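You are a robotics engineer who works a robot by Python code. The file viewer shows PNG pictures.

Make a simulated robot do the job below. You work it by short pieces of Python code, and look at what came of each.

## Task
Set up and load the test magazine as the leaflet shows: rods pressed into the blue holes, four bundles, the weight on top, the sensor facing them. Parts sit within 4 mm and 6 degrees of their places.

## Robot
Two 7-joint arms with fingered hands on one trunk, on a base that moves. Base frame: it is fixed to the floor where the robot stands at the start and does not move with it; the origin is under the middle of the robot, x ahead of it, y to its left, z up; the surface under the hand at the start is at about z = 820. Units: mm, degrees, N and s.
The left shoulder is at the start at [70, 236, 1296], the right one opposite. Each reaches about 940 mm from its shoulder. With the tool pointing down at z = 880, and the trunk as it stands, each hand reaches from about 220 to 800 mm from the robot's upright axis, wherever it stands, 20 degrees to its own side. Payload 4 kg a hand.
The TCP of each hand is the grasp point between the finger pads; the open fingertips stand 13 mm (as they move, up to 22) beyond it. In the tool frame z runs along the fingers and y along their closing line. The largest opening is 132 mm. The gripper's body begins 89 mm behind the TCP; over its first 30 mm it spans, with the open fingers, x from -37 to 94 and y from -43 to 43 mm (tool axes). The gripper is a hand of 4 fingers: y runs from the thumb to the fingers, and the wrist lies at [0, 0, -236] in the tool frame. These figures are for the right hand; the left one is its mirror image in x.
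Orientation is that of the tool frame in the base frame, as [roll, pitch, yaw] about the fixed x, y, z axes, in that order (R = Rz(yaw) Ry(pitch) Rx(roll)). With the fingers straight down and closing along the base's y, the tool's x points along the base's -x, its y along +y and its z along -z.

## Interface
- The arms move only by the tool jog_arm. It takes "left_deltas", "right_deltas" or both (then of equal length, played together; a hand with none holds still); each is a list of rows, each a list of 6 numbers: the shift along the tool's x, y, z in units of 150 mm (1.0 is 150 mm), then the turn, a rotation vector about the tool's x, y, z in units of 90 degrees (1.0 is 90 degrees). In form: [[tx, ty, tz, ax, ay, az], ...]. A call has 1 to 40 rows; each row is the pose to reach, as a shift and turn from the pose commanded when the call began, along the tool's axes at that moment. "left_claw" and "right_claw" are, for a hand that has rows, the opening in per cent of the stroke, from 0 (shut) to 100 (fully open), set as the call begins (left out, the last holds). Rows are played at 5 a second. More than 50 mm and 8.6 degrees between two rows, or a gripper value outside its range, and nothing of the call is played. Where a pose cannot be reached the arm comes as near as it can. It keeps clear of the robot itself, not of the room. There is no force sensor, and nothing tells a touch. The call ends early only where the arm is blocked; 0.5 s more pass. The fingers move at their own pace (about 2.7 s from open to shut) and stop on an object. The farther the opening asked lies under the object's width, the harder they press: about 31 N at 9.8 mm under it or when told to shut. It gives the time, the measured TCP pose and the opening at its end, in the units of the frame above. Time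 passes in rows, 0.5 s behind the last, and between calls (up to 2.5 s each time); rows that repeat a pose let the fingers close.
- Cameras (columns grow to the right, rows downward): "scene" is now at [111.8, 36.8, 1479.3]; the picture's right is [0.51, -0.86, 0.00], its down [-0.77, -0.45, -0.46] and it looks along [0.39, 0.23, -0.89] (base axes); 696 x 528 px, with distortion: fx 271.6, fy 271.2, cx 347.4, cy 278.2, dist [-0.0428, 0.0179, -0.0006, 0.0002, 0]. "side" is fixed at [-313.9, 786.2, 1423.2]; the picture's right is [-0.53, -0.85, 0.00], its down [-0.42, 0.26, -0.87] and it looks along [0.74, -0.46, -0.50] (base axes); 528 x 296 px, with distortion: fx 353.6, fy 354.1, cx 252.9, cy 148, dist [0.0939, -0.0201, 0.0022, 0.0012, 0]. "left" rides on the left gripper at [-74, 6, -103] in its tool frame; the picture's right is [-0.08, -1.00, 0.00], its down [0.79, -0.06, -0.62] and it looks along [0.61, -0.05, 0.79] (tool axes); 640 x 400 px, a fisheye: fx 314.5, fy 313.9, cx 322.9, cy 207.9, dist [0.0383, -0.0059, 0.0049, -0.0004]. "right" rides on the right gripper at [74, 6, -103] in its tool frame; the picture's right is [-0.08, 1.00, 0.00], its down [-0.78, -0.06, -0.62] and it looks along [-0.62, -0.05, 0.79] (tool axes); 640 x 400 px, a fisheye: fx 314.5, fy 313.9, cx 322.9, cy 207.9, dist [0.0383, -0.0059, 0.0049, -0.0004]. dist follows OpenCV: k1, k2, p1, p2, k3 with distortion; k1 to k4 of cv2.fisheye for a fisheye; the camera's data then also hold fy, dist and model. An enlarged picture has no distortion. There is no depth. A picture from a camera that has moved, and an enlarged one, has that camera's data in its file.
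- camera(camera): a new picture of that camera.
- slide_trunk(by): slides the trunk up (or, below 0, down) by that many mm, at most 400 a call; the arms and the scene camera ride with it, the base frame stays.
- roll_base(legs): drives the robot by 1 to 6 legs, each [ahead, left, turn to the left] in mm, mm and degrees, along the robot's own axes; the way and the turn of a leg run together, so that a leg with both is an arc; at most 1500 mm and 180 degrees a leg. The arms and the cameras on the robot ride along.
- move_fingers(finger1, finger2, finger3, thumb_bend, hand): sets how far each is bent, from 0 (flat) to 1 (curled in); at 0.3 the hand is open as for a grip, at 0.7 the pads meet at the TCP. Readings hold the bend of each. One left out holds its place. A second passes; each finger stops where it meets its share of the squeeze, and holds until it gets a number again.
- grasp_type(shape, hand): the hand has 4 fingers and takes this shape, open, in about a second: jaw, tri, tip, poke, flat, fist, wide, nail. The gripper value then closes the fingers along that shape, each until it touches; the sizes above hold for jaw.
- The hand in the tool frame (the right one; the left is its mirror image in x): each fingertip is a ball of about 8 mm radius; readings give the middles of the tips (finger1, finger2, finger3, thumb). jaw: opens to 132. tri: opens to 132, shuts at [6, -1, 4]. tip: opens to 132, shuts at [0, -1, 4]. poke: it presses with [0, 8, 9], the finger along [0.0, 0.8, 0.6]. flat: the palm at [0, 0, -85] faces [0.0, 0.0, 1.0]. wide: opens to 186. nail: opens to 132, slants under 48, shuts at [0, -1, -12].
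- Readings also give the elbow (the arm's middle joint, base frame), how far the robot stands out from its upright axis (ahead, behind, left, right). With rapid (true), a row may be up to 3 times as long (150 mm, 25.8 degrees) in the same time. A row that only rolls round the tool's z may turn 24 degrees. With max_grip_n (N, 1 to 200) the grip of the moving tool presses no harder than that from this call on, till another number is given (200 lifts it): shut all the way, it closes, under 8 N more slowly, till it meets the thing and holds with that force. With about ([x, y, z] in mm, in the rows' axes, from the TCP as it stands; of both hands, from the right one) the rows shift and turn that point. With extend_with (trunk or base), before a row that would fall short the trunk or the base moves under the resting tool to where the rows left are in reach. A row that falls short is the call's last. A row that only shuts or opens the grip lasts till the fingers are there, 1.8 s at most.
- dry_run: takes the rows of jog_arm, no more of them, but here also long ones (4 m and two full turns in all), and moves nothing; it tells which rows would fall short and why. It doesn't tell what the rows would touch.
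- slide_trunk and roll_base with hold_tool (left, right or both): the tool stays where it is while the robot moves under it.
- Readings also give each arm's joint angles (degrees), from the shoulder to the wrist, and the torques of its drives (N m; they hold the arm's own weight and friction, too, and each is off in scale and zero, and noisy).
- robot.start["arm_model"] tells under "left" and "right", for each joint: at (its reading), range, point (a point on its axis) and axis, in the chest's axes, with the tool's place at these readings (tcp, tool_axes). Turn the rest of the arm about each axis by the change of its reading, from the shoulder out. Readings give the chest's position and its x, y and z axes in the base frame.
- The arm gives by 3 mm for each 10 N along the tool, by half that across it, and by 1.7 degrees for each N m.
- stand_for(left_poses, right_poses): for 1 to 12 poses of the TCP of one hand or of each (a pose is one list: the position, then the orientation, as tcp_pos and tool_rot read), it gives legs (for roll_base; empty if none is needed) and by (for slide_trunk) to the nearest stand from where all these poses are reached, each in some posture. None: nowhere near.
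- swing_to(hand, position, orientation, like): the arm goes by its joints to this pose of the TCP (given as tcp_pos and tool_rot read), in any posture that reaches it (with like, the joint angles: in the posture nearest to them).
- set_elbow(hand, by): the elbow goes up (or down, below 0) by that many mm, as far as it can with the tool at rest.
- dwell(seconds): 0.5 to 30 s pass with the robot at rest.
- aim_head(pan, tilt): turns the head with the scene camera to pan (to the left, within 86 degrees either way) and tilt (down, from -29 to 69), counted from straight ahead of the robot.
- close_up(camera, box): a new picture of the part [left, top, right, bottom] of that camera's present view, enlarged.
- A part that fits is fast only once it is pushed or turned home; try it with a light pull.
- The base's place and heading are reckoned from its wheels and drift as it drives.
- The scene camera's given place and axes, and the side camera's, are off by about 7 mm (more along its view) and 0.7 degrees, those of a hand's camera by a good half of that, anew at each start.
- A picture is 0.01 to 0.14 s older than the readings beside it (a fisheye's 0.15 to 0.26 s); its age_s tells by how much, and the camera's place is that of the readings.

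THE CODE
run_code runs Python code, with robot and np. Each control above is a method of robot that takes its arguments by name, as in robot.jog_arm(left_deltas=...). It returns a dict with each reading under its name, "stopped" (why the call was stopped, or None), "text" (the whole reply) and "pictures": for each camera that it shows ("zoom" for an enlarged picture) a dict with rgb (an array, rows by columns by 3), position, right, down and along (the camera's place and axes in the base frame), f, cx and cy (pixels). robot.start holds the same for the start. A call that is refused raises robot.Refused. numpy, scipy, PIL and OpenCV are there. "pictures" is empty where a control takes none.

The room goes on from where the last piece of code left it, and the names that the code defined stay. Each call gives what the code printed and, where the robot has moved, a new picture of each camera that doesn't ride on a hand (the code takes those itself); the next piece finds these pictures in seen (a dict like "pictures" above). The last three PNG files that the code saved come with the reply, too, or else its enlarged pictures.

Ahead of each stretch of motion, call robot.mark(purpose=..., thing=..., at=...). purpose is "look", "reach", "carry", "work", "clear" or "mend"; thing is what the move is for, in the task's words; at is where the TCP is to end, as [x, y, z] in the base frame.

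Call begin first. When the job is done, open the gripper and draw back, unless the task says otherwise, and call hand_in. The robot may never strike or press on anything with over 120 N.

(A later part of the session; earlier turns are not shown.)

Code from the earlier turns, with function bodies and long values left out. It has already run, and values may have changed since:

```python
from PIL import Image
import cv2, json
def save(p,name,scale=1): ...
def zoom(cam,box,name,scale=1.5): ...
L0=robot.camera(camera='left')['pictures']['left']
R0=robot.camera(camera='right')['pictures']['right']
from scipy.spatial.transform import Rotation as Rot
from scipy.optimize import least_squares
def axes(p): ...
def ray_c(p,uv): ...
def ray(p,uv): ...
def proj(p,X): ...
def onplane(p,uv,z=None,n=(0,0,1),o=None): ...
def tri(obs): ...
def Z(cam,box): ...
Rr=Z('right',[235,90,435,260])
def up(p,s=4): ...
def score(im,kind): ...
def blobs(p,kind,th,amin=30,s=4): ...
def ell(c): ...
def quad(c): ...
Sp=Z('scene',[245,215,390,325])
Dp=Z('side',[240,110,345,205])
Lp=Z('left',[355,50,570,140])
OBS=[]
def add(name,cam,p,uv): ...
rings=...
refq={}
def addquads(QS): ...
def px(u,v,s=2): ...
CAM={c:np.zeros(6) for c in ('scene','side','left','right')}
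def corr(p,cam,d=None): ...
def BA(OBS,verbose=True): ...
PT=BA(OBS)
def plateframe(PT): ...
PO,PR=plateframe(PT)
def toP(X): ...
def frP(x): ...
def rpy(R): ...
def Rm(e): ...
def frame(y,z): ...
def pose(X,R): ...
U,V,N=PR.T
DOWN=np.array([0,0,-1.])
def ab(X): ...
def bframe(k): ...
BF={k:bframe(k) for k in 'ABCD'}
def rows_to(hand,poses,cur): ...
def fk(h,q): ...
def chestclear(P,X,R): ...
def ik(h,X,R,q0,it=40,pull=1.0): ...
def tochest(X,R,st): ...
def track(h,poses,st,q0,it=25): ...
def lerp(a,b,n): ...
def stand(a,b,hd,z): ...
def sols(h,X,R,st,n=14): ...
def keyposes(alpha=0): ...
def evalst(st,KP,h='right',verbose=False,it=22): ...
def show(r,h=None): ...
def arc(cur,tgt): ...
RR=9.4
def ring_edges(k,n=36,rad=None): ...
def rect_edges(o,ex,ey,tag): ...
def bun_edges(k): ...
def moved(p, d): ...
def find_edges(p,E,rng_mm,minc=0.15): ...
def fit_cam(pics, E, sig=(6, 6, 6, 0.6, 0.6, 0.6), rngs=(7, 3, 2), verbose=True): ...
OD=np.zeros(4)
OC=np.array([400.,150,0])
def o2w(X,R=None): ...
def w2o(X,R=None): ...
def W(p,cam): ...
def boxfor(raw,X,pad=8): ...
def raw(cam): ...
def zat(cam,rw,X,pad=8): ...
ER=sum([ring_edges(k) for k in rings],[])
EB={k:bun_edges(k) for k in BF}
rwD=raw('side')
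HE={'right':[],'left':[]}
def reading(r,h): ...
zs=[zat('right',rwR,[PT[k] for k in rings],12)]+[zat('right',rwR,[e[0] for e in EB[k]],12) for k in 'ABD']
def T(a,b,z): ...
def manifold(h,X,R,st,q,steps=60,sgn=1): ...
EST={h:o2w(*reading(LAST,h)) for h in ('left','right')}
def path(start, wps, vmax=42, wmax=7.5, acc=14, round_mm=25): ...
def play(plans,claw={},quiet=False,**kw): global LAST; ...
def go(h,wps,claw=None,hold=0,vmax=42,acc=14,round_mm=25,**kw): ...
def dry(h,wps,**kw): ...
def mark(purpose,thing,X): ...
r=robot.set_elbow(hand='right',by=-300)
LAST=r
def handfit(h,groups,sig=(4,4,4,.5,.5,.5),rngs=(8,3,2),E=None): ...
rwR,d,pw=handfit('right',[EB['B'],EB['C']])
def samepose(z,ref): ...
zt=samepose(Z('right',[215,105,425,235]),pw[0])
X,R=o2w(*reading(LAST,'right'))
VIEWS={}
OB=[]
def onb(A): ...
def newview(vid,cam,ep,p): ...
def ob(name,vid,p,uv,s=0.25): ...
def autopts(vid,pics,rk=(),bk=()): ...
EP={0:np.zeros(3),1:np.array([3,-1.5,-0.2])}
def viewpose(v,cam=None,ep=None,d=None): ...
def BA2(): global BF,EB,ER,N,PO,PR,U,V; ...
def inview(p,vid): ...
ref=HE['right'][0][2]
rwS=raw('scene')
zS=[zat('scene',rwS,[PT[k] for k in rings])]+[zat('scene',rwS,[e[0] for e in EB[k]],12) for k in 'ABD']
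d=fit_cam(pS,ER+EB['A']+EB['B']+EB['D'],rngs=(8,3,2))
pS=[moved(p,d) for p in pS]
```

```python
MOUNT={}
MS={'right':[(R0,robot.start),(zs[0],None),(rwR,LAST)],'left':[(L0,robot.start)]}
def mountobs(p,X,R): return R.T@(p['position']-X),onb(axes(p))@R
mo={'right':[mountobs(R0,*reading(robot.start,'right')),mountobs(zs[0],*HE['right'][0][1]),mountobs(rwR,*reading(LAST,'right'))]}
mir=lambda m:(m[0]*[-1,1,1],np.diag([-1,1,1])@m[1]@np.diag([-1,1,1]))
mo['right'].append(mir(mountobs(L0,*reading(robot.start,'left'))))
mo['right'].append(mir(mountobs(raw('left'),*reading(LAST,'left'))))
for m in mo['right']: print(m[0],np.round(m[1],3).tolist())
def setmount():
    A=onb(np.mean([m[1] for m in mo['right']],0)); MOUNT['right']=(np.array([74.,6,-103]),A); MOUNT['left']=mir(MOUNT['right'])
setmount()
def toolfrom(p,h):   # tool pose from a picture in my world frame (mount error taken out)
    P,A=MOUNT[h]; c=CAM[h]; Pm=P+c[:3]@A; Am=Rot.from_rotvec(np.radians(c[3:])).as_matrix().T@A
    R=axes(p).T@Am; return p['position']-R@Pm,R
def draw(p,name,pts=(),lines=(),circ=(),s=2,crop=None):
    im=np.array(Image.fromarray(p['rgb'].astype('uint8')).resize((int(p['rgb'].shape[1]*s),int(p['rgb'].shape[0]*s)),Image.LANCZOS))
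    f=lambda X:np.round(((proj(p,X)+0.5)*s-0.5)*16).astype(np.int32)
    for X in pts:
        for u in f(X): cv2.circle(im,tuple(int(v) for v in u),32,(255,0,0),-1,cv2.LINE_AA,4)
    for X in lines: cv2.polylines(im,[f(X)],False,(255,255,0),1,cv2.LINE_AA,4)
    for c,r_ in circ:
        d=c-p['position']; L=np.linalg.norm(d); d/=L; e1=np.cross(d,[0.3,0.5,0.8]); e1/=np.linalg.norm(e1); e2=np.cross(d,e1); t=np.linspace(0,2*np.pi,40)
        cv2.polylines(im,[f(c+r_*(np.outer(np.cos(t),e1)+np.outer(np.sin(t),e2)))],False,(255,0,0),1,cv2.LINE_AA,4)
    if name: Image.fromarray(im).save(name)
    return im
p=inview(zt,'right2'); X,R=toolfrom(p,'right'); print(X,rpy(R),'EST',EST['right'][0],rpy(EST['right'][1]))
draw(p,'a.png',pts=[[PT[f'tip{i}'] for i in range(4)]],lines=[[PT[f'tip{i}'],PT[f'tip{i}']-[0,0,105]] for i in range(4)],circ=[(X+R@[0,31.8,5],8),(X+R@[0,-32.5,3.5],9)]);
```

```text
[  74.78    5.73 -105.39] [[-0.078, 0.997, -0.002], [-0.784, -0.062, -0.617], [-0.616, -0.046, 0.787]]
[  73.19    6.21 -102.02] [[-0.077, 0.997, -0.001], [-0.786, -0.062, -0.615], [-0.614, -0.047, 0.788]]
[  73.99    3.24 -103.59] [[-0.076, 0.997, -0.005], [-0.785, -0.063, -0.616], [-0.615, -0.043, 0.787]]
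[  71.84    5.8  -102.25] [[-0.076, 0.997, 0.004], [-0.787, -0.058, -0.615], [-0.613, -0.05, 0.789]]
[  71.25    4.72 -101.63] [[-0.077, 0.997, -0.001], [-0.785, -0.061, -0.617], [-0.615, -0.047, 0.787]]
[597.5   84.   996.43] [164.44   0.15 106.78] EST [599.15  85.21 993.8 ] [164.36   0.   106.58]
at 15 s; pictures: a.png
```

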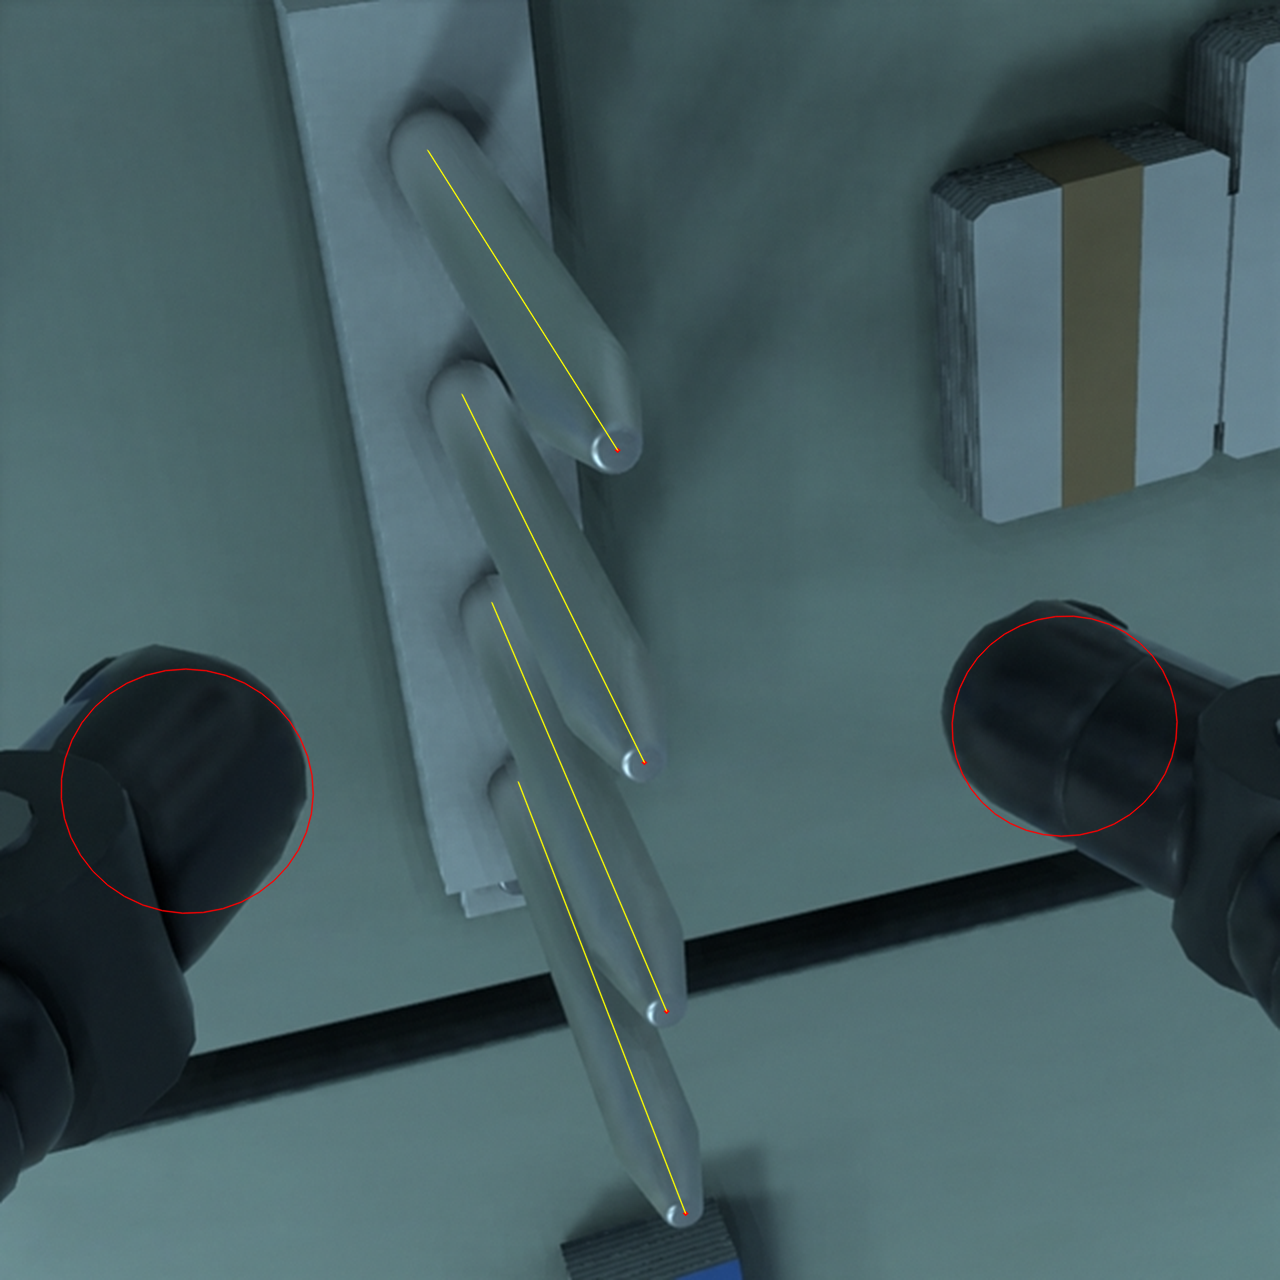

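```python
tipsW=[X+R@[0,31.75,5],X+R@[0,-32.75,4],X+R@[23,100.7,-10]]
zd=zat('side',rwD,tipsW,7); zsn=zat('scene',rwS,tipsW,7)
circ=[(tipsW[0],8),(tipsW[1],9),(tipsW[2],8)]
draw(W(zd,'side'),'a.png',circ=circ,s=2.5,pts=[[PT[f'tip{i}'] for i in range(4)]]); draw(inview(zsn,'scene2'),'b.png',circ=circ,pts=[[PT[f'tip{i}'] for i in range(4)]])
p=inview(R0,'right0'); X0,R0_=toolfrom(p,'right')
im=draw(p,None,circ=[(X0+R0_@[23,74,5],8),(X0+R0_@[0,74,5],8),(X0+R0_@[-23,74,5],8),(X0+R0_@[0,-76,4],9)],s=6)
Image.fromarray(np.hstack([im[950:1450,700:1200],im[600:1100,2700:3200]])).save('c.png')
```

```text
at 15 s; pictures: a.png, b.png, c.png
```

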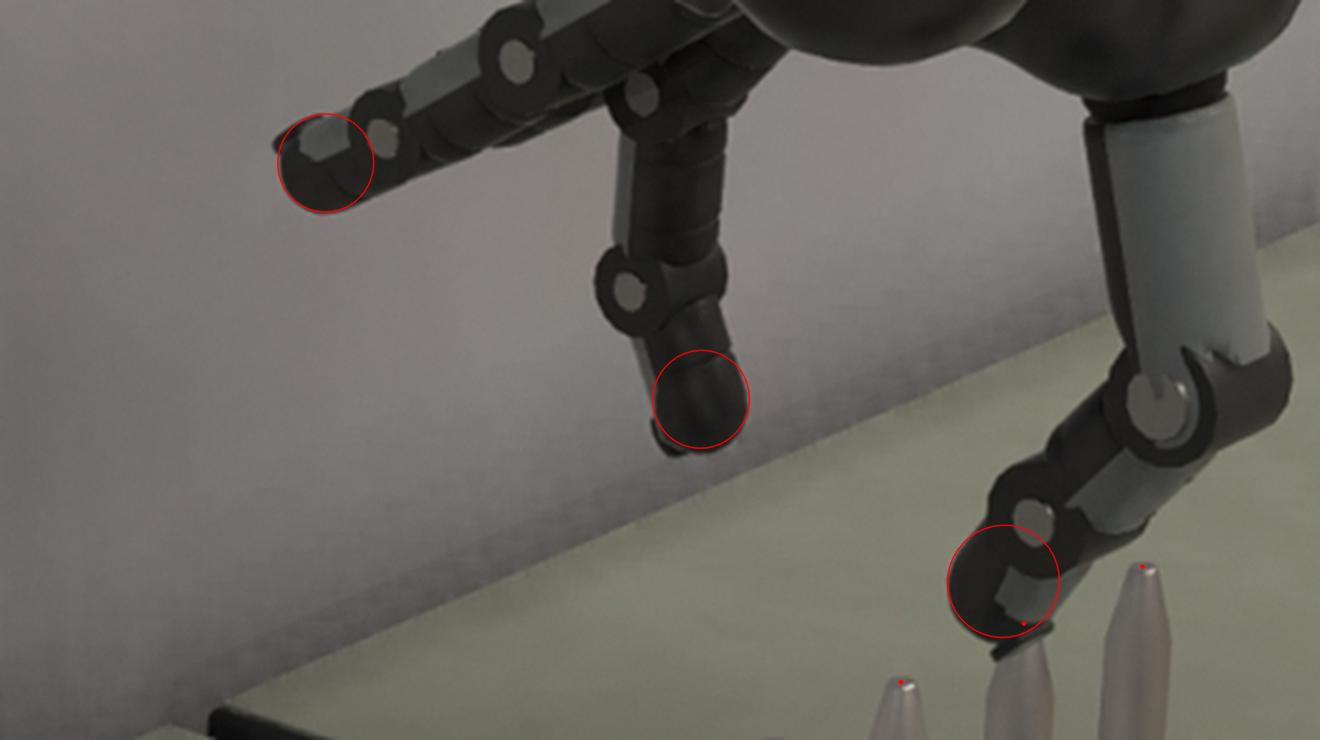

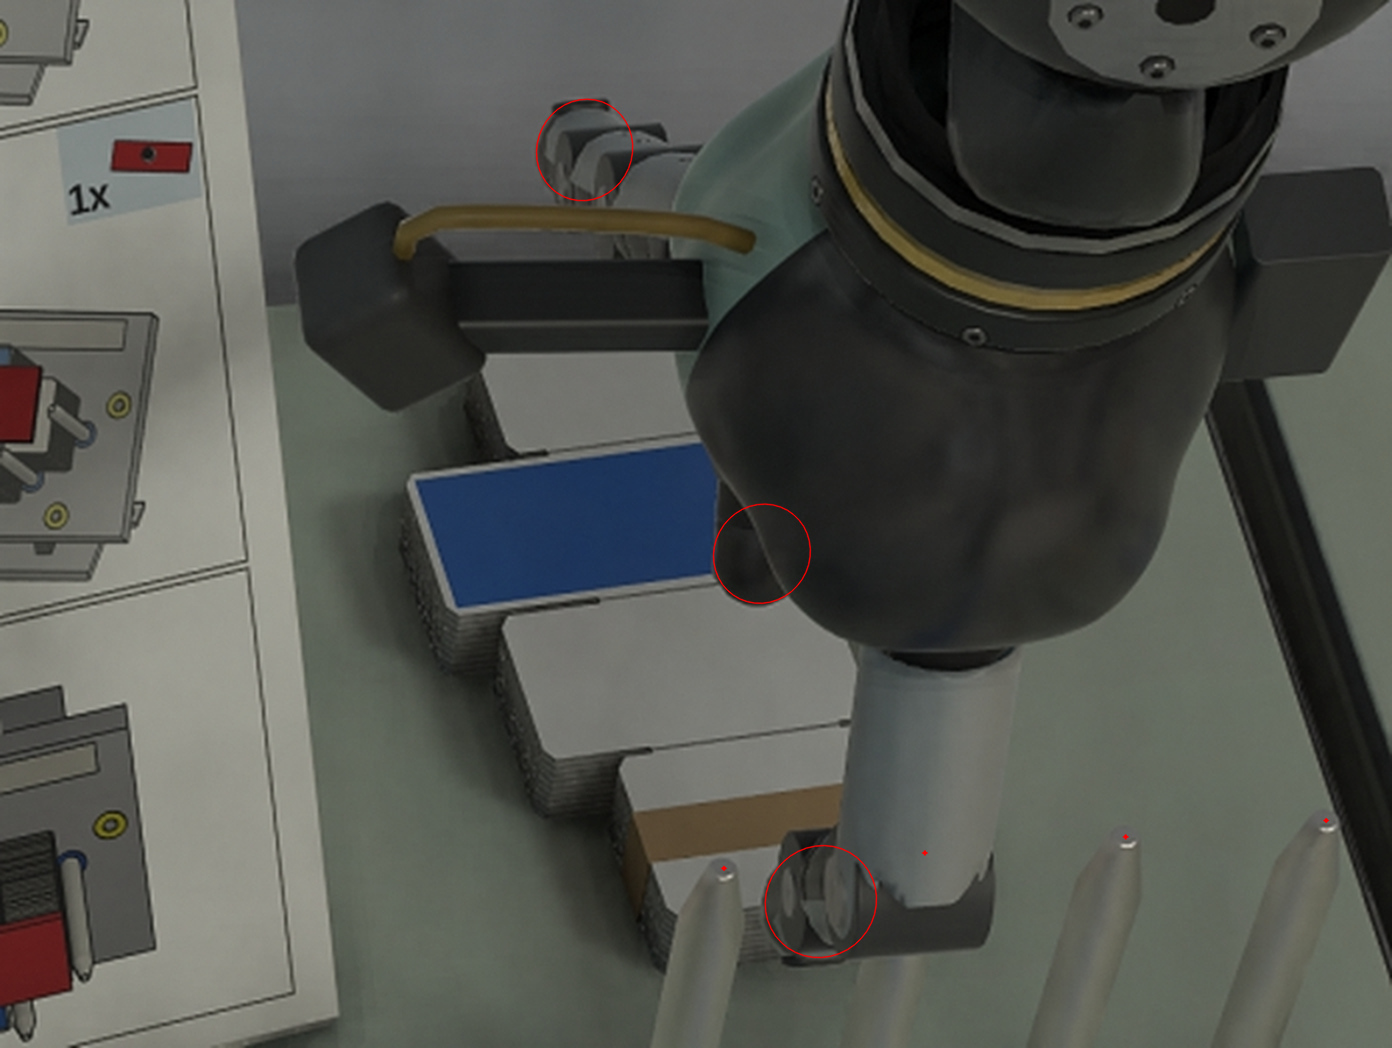

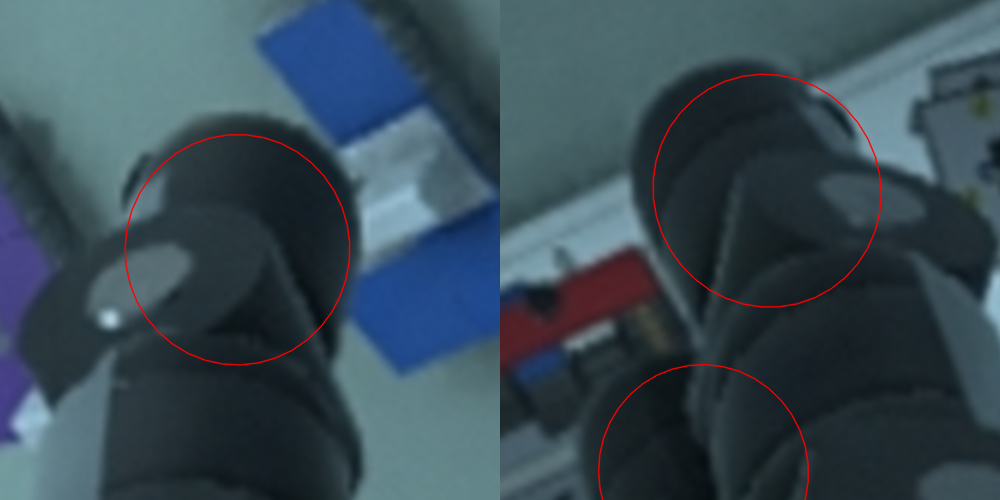

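```python
MOUNT['right']=(np.array([73.7,6.4,-104.3]),MOUNT['right'][1])
p=inview(zt,'right2'); EST['right']=toolfrom(p,'right'); X,R=EST['right']
print(proj(p,[X+R@[0,31.75,5],X+R@[0,-32.75,4]])*2+.5)
ta=np.cross([0,0,1],U); ta/=np.linalg.norm(ta); tb=np.cross([0,0,1],ta)
Rrod=frame(ta,DOWN); GD=48
wp=[(PT['tip0']+[0,0,8]+0.5*ta,Rrod),(PT['tip0']-[0,0,GD]+0.5*ta,Rrod,22)]
dry('right',wp)
r=go('right',wp)
def track_tool(h):
    rw=raw(h); p=W(rw,h); X,R=toolfrom(p,h); E=EST[h]
    print('cam-tool minus est (tool axes)',E[1].T@(X-E[0]),np.degrees(Rot.from_matrix(E[1].T@R).as_rotvec())); return rw,p,(X,R)
rwR,p,TT=track_tool('right')
z=W(Z('right',[215,40,425,330]),'right'); X,R=TT
draw(z,'a.png',pts=[[PT[f'tip{i}'] for i in range(4)]],lines=[[PT[f'tip{i}'],PT[f'tip{i}']-[0,0,105]] for i in range(4)],circ=[(X+R@[0,31.75,5],8),(X+R@[0,-32.75,4],9)]);
```

```text
[[1053.51  713.36]
 [ 184.23  774.32]]
7 every row is in reach
right rows 7 stopped None meas-est(tool) [-0.21  1.73  3.86] [-0.    0.2   0.26] gap 47.5 q [ 55.  16.  -6.  17. -39. -67.  39.] chest z 1446.0
cam-tool minus est (tool axes) [-0.89  1.13  4.05] [0.06 0.15 0.28]
at 17 s; pictures: scene, side, a.png
```

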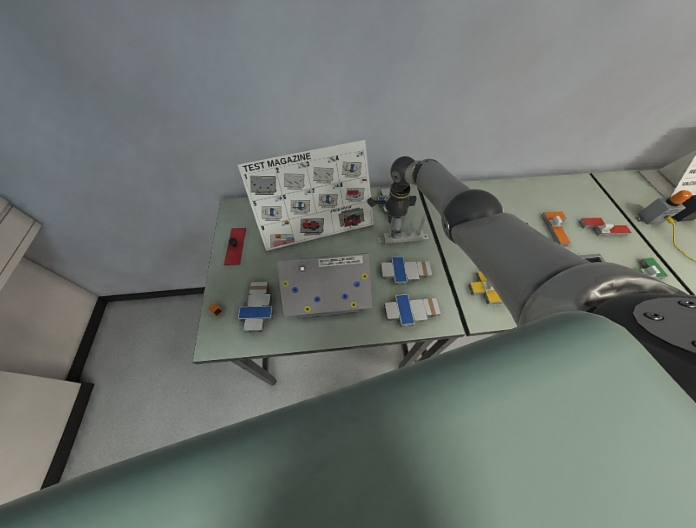

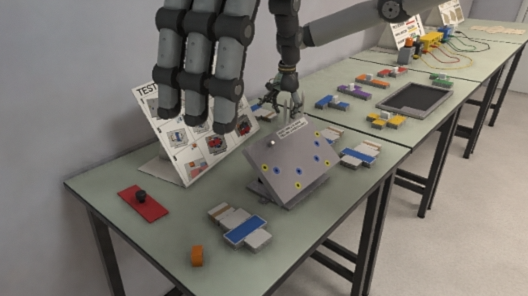

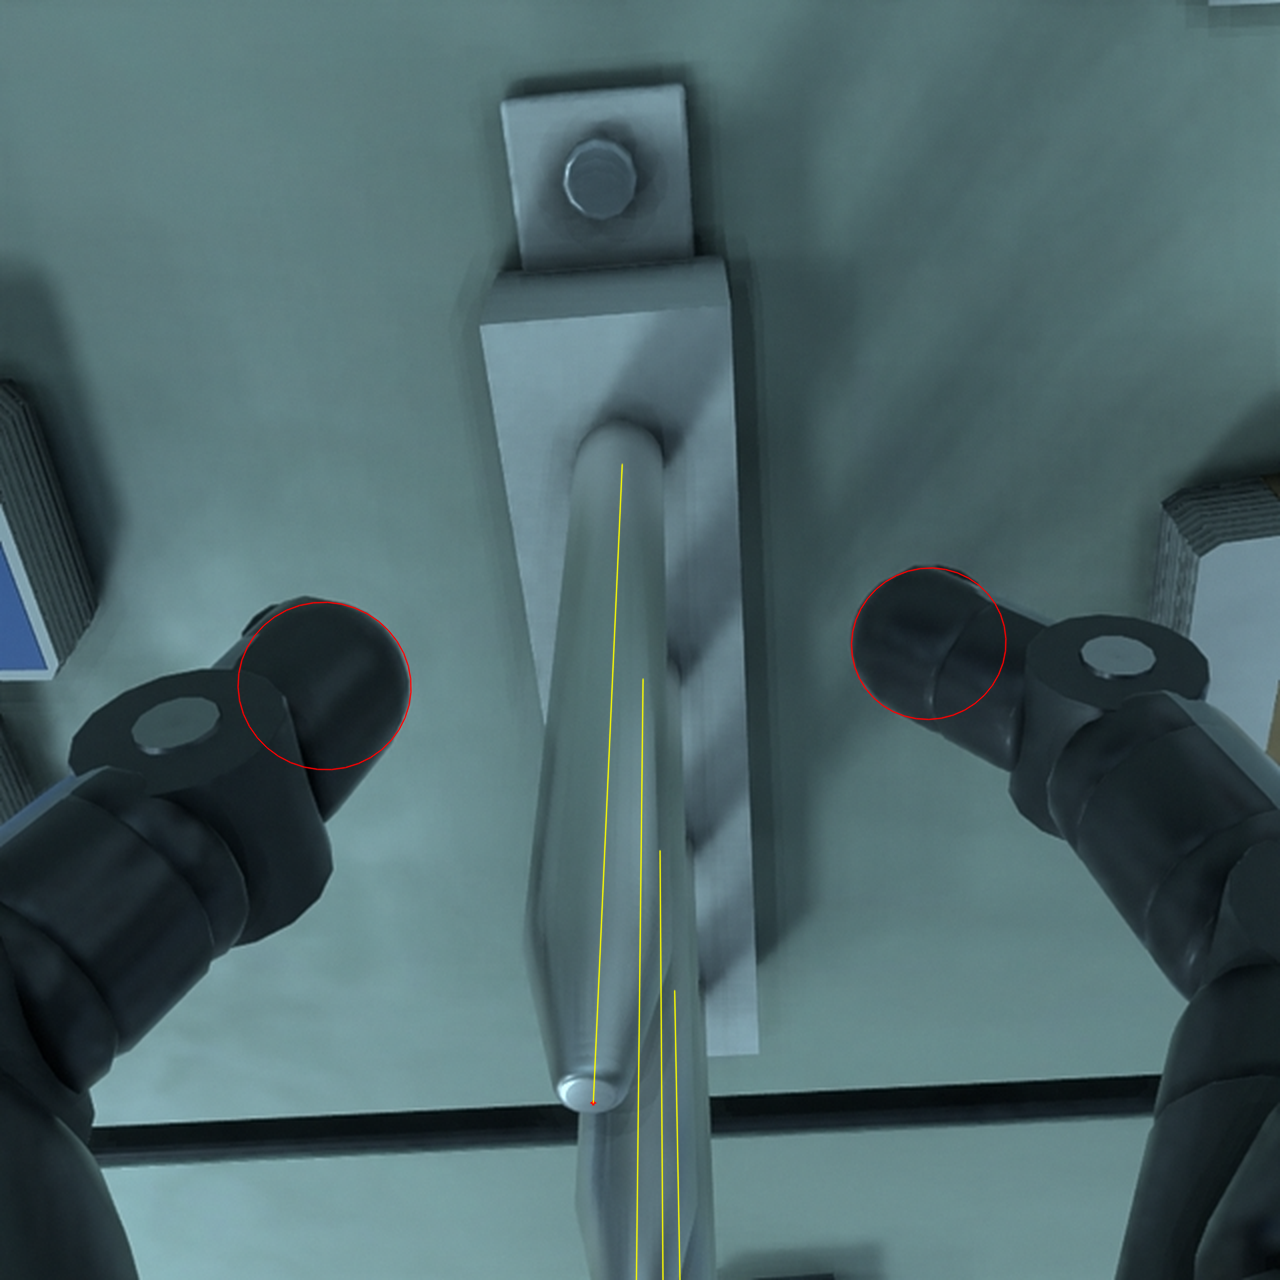

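```python
EST['right']=TT
X,R=TT; tgt=np.array([PT['tip0'][0],PT['tip0'][1],X[2]])+0.3*tb
r=play({'right':[(tgt,Rrod)]*5},{'right':0}); print(r['right_fingertips'],r['right_bend'])
rwR,p,TT=track_tool('right')
z=W(Z('right',[215,40,425,330]),'right'); X,R=TT; ft=np.array(r['right_fingertips'])
draw(z,'a.png',pts=[[PT[f'tip{i}'] for i in range(1)]],lines=[[PT[f'tip{i}'],PT[f'tip{i}']-[0,0,105]] for i in range(1)],circ=[(X+R@ft[1],8),(X+R@ft[3],9)]);
print(R.T@(PT['tip0']-X))
```

```text
right rows 5 stopped None meas-est(tool) [ 1.53 -1.34 -2.67] [ 0.2   0.2  -0.24] gap 15.5 q [ 54.  16.  -6.  18. -42. -67.  42.] chest z 1446.0
[[21.8, 99.7, -10.0], [-0.1, 15.0, 4.9], [-23.1, 100.1, -10.1], [-0.3, -17.8, 3.0]] [0.03, 0.66, 0.03, 0.65]
cam-tool minus est (tool axes) [ 3.14 -1.51 -1.33] [ 0.13  0.13 -0.17]
[ -3.34   1.39 -50.73]
at 19 s; pictures: scene, side, a.png
```

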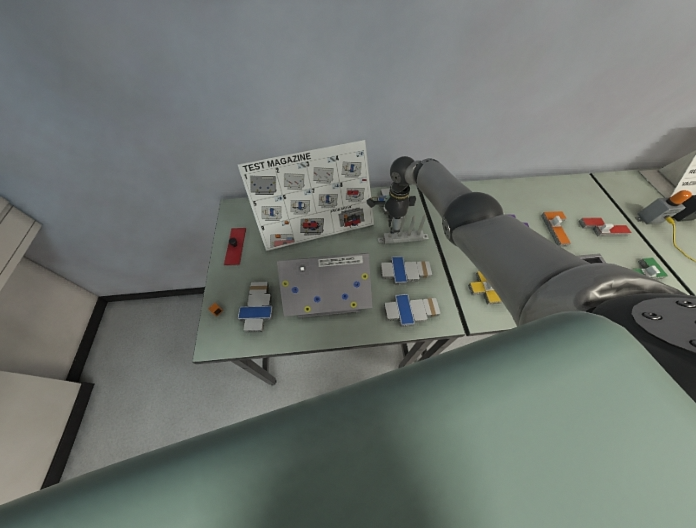

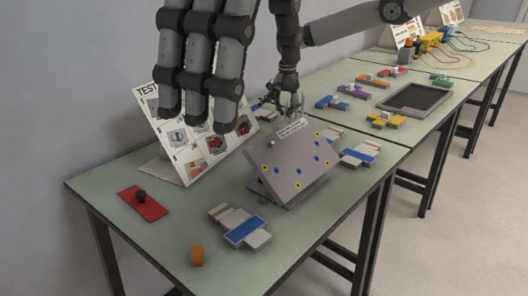

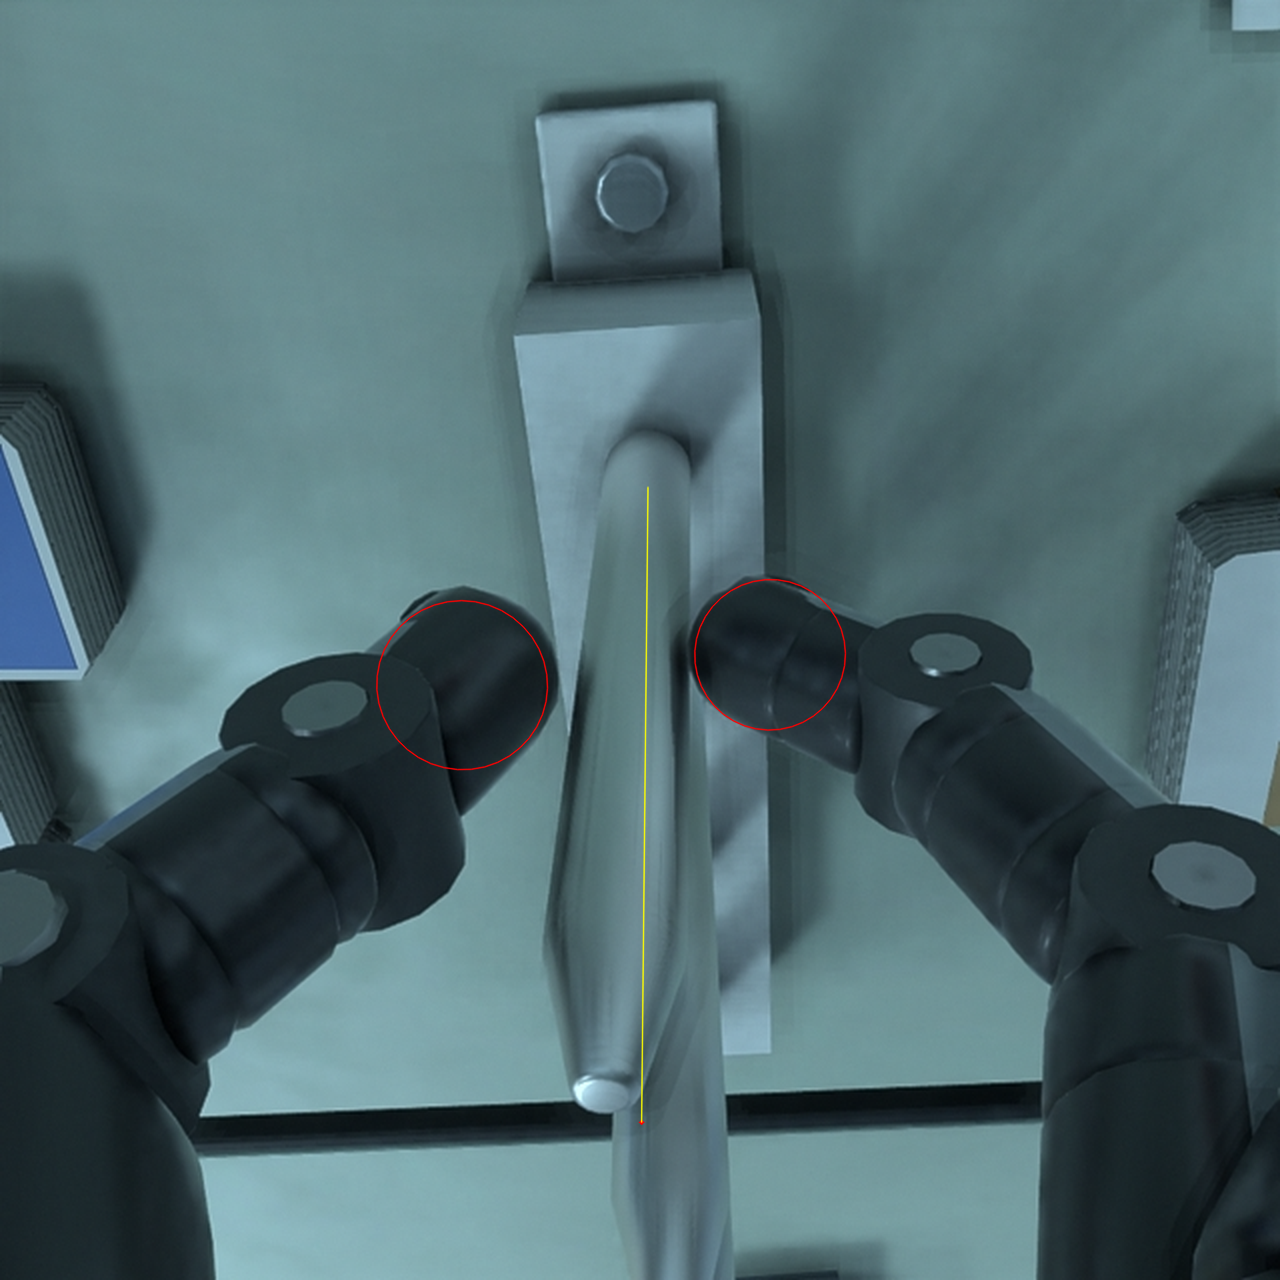

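```python
zprev=z
r=robot.camera(camera='right'); print(r.keys()); print(r['text'][:600])
rwR,p,TT=track_tool('right')
z=W(Z('right',[215,40,425,330]),'right'); X,R=TT
draw(z,'a.png',pts=[[PT[f'tip{i}'] for i in range(1)],[PT['scr0']]],lines=[[PT[f'tip{i}'],PT[f'tip{i}']-[0,0,105]] for i in range(1)],circ=[(X+R@[0,14,5],8),(X+R@[0,-15,4],9)]);
print(R.T@(PT['tip0']-X))
```

```text
dict_keys(['stopped', 'text', 'taken', 'pictures'])
taken
cam-tool minus est (tool axes) [ 3.14 -1.51 -1.33] [ 0.13  0.13 -0.17]
[ -3.34   1.39 -50.73]
at 19 s; pictures: a.png
```

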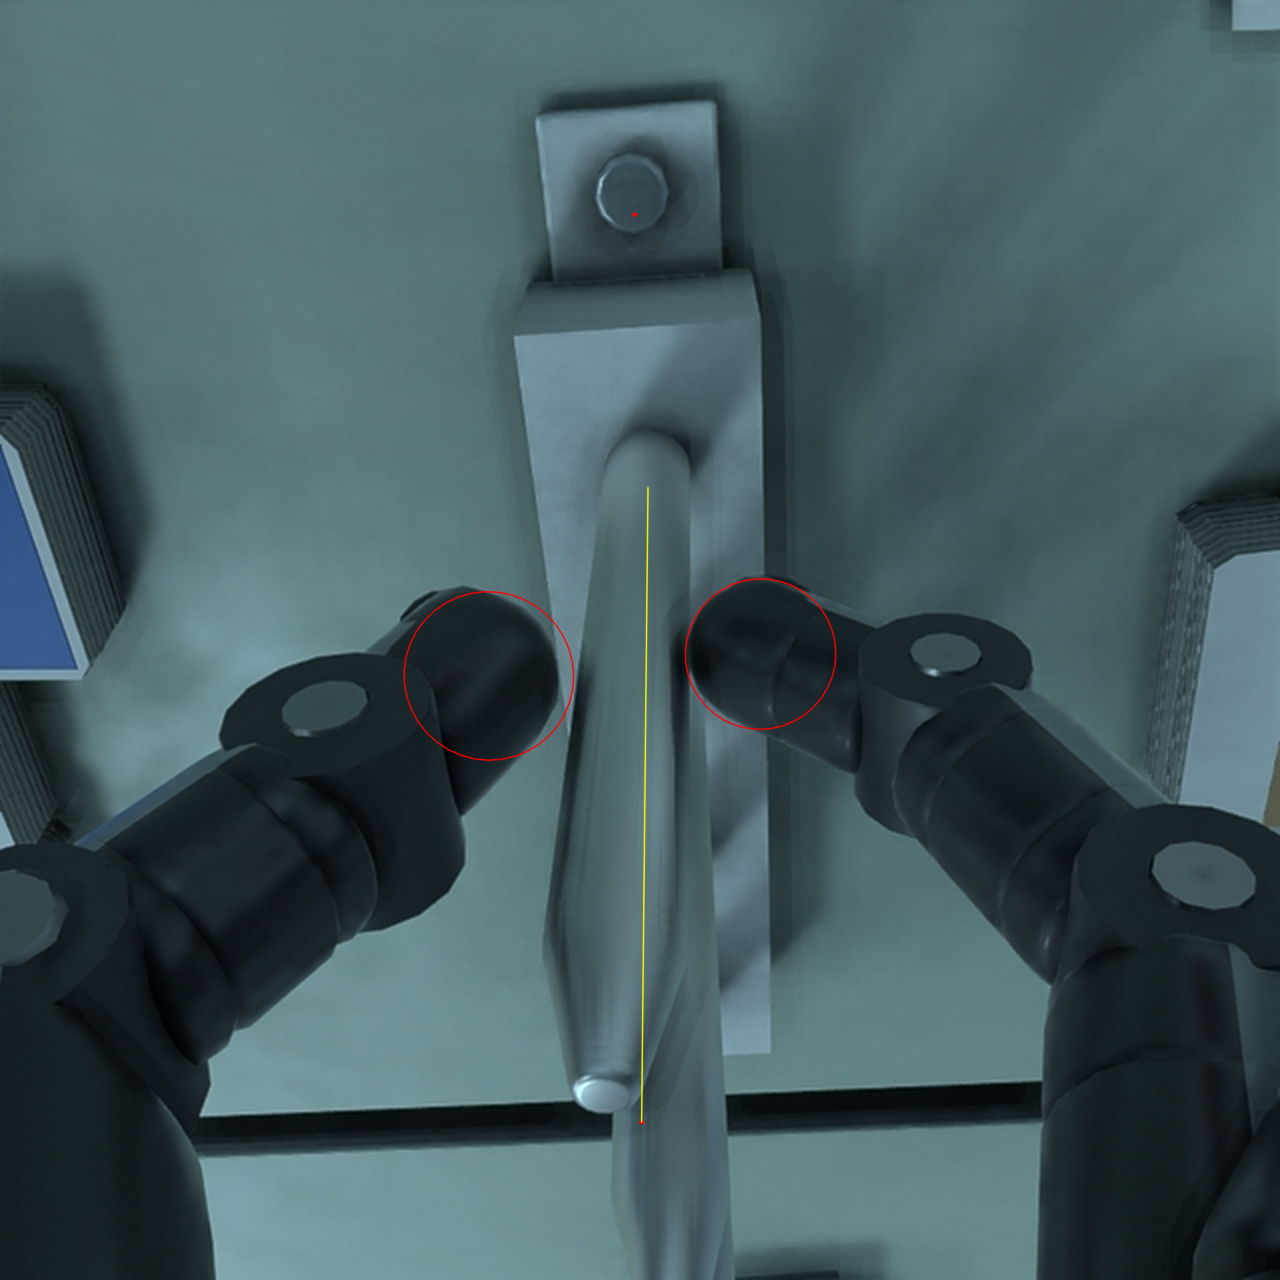

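```python
print(LAST['text'])
z1=Z('right',[280,150,365,215]); save(z1,'a.png',1.5)
z2=zat('side',rwD,[X+[0,0,50],X-[0,0,40]],12); save(z2,'b.png',2)
z3=zat('scene',raw('scene'),[X+[0,0,50],X-[0,0,60]],14); save(z3,'c.png',1.5)
```

```text
clock: 18.7
left_tcp_pos: [-78.1, 642.9, 1325.9]
left_tool_rot: [-179.9, -0.1, -151.3]
left_finger_gap: 131.8
left_shape: jaw
left_bend: [0.3, 0.3, 0.3, 0.3]
left_fingertips: [[-22.9, 73.7, 4.5], [-0.4, 73.9, 5.5], [22.9, 73.8, 4.9], [0.1, -76.6, 4.0]]
left_joint angles: [14.8, 128.5, -3.9, 126.7, -75.6, 37.2, -144.9]
left_joint torques: [6.2, 13.09, 6.34, -5.48, 0.01, 0.13, 0.06]
left_elbow: [-363.0, 555.7, 1662.8]
right_tcp_pos: [605.0, 94.6, 895.4]
right_tool_rot: [-179.8, -0.2, 107.1]
right_finger_gap: 15.5
right_shape: tip
right_bend: [0.03, 0.66, 0.03, 0.65]
right_fingertips: [[21.8, 99.7, -10.0], [-0.1, 15.0, 4.9], [-23.1, 100.1, -10.1], [-0.3, -17.8, 3.0]]
right_joint angles: [53.9, 16.2, -6.5, 18.5, -41.7, -67.3, 41.8]
right_joint torques: [25.98, 5.14, 1.54, 7.42, 0.38, 0.06, -0.1]
right_elbow: [310.1, -30.2, 1272.5]
right joints allow a turn about the tool's z of: [210.0, -210.0]
trunk travel left (down, up): [-925.0, 15.0]
robot x, y, heading: [-161.7, 87.0, 28.6]
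stands out: [790.0, 288.0, 593.0, 457.0]
chest position: [-156.0, 88.9, 1446.0]
chest axes: [[0.8767, 0.481, -0.003], [-0.481, 0.8767, -0.0006], [0.0024, 0.002, 1.0]]
head pan, tilt: [-17.9, 60.0]
at 19 s; pictures: a.png, b.png, c.png
```

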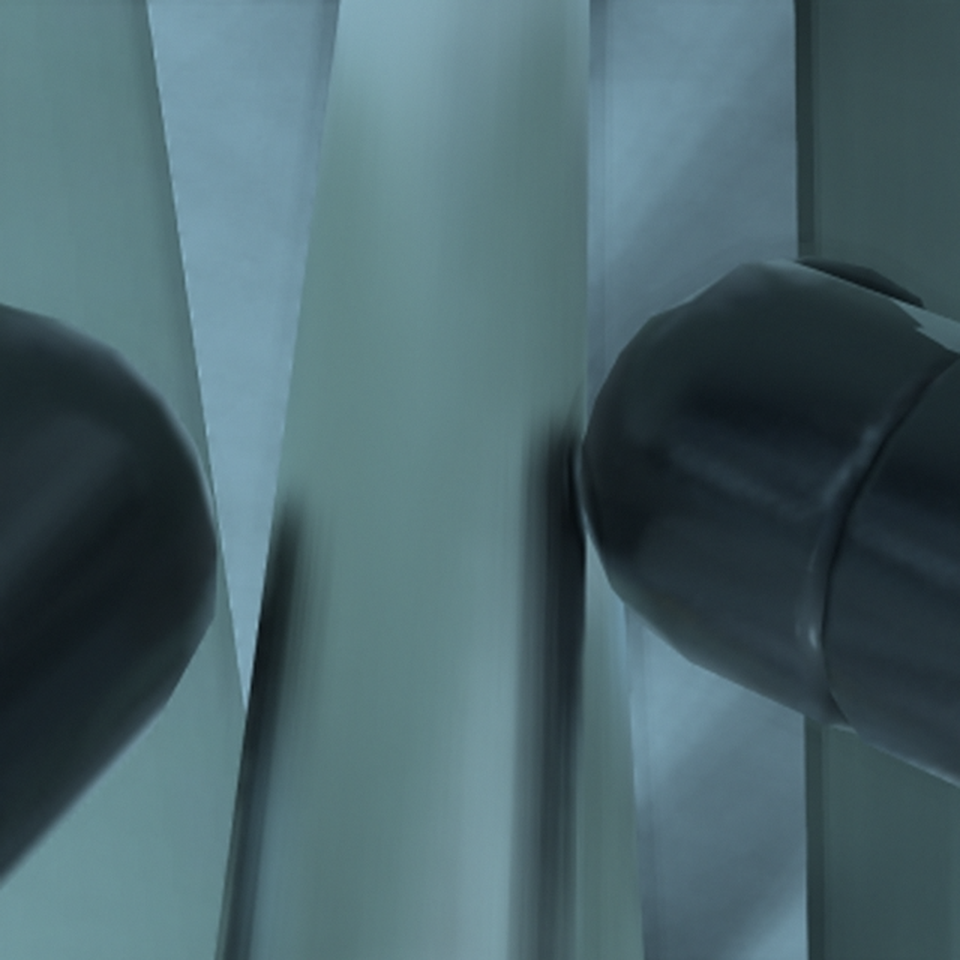

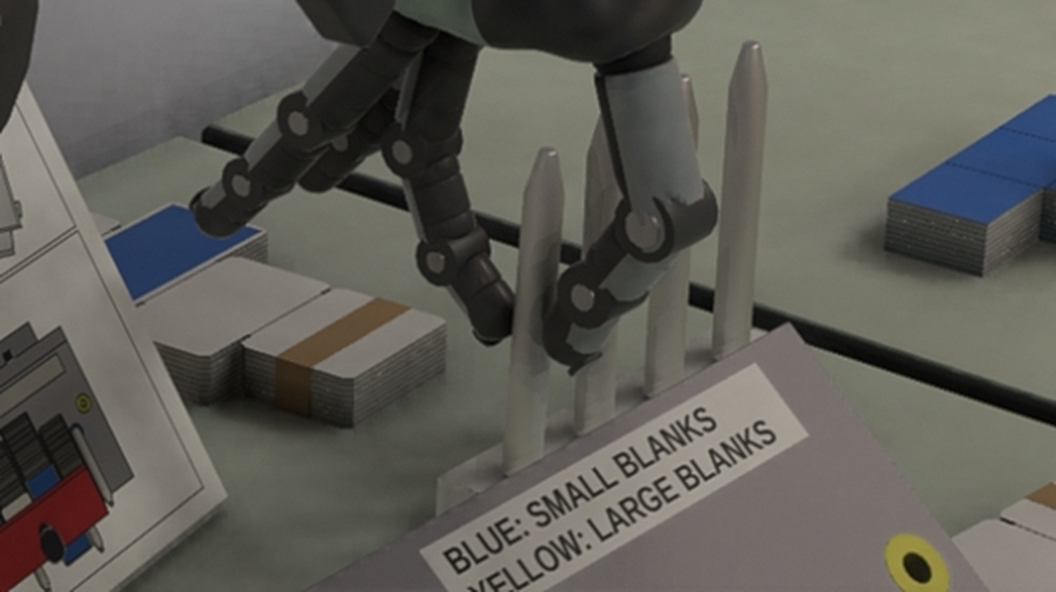

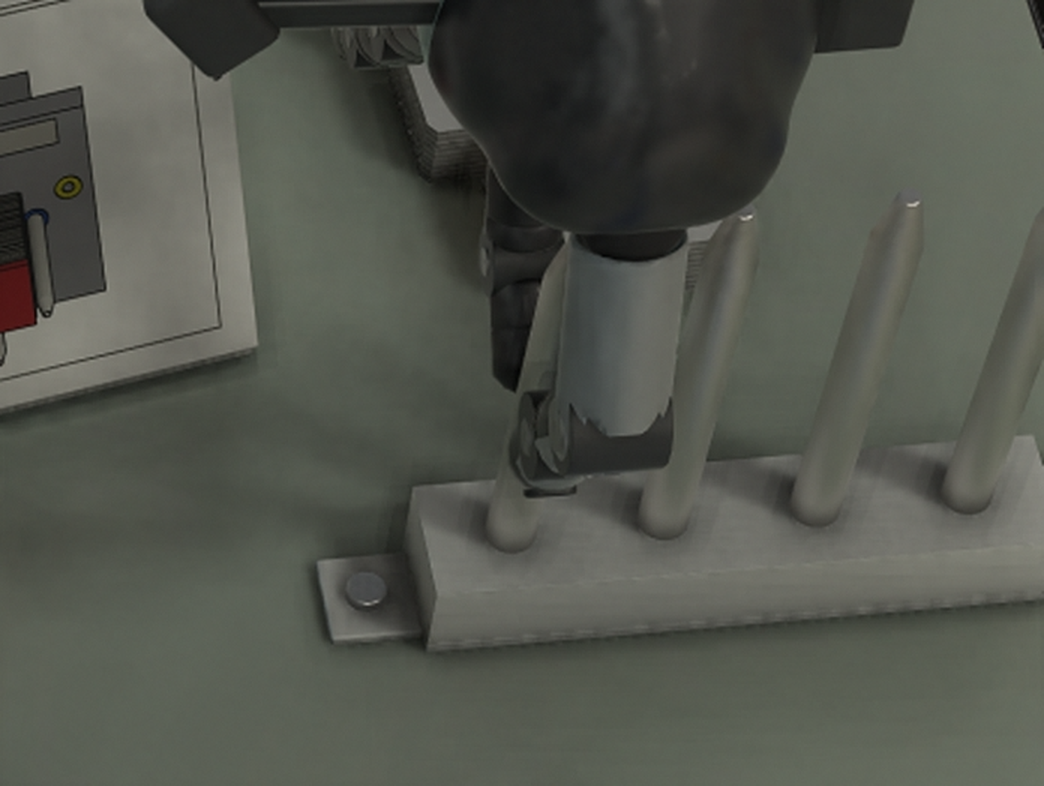

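```python
r=robot.dwell(seconds=0.8); LAST=r; show(r,'right'); print(r['right_fingertips'],r['right_bend'])
rwR,p,TT=track_tool('right')
z=W(Z('right',[215,40,425,330]),'right'); X,R=TT; ft=np.array(r['right_fingertips'])
draw(z,'a.png',pts=[[PT[f'tip{i}'] for i in range(1)],[PT['scr0']]],circ=[(X+R@ft[1],8),(X+R@ft[3],9)]);
```

```text
stopped: None clock 19.7
right [606.2, 94.4, 894.1] [-179.9, -0.2, 107.1] gap 8.6 q [53.8, 16.2, -6.5, 18.5, -41.6, -67.1, 41.7]
base [-161.7, 87.0, 28.7] chest [-155.6, 89.0, 1446.0]
[[23.4, 91.5, -3.3], [-0.1, 10.1, 4.9], [-23.2, 91.8, -3.2], [-0.3, -11.4, 2.4]] [0.12, 0.69, 0.12, 0.67]
cam-tool minus est (tool axes) [ 2.35 -0.9  -1.61] [ 0.09  0.06 -0.17]
at 20 s; pictures: scene, side, a.png
```

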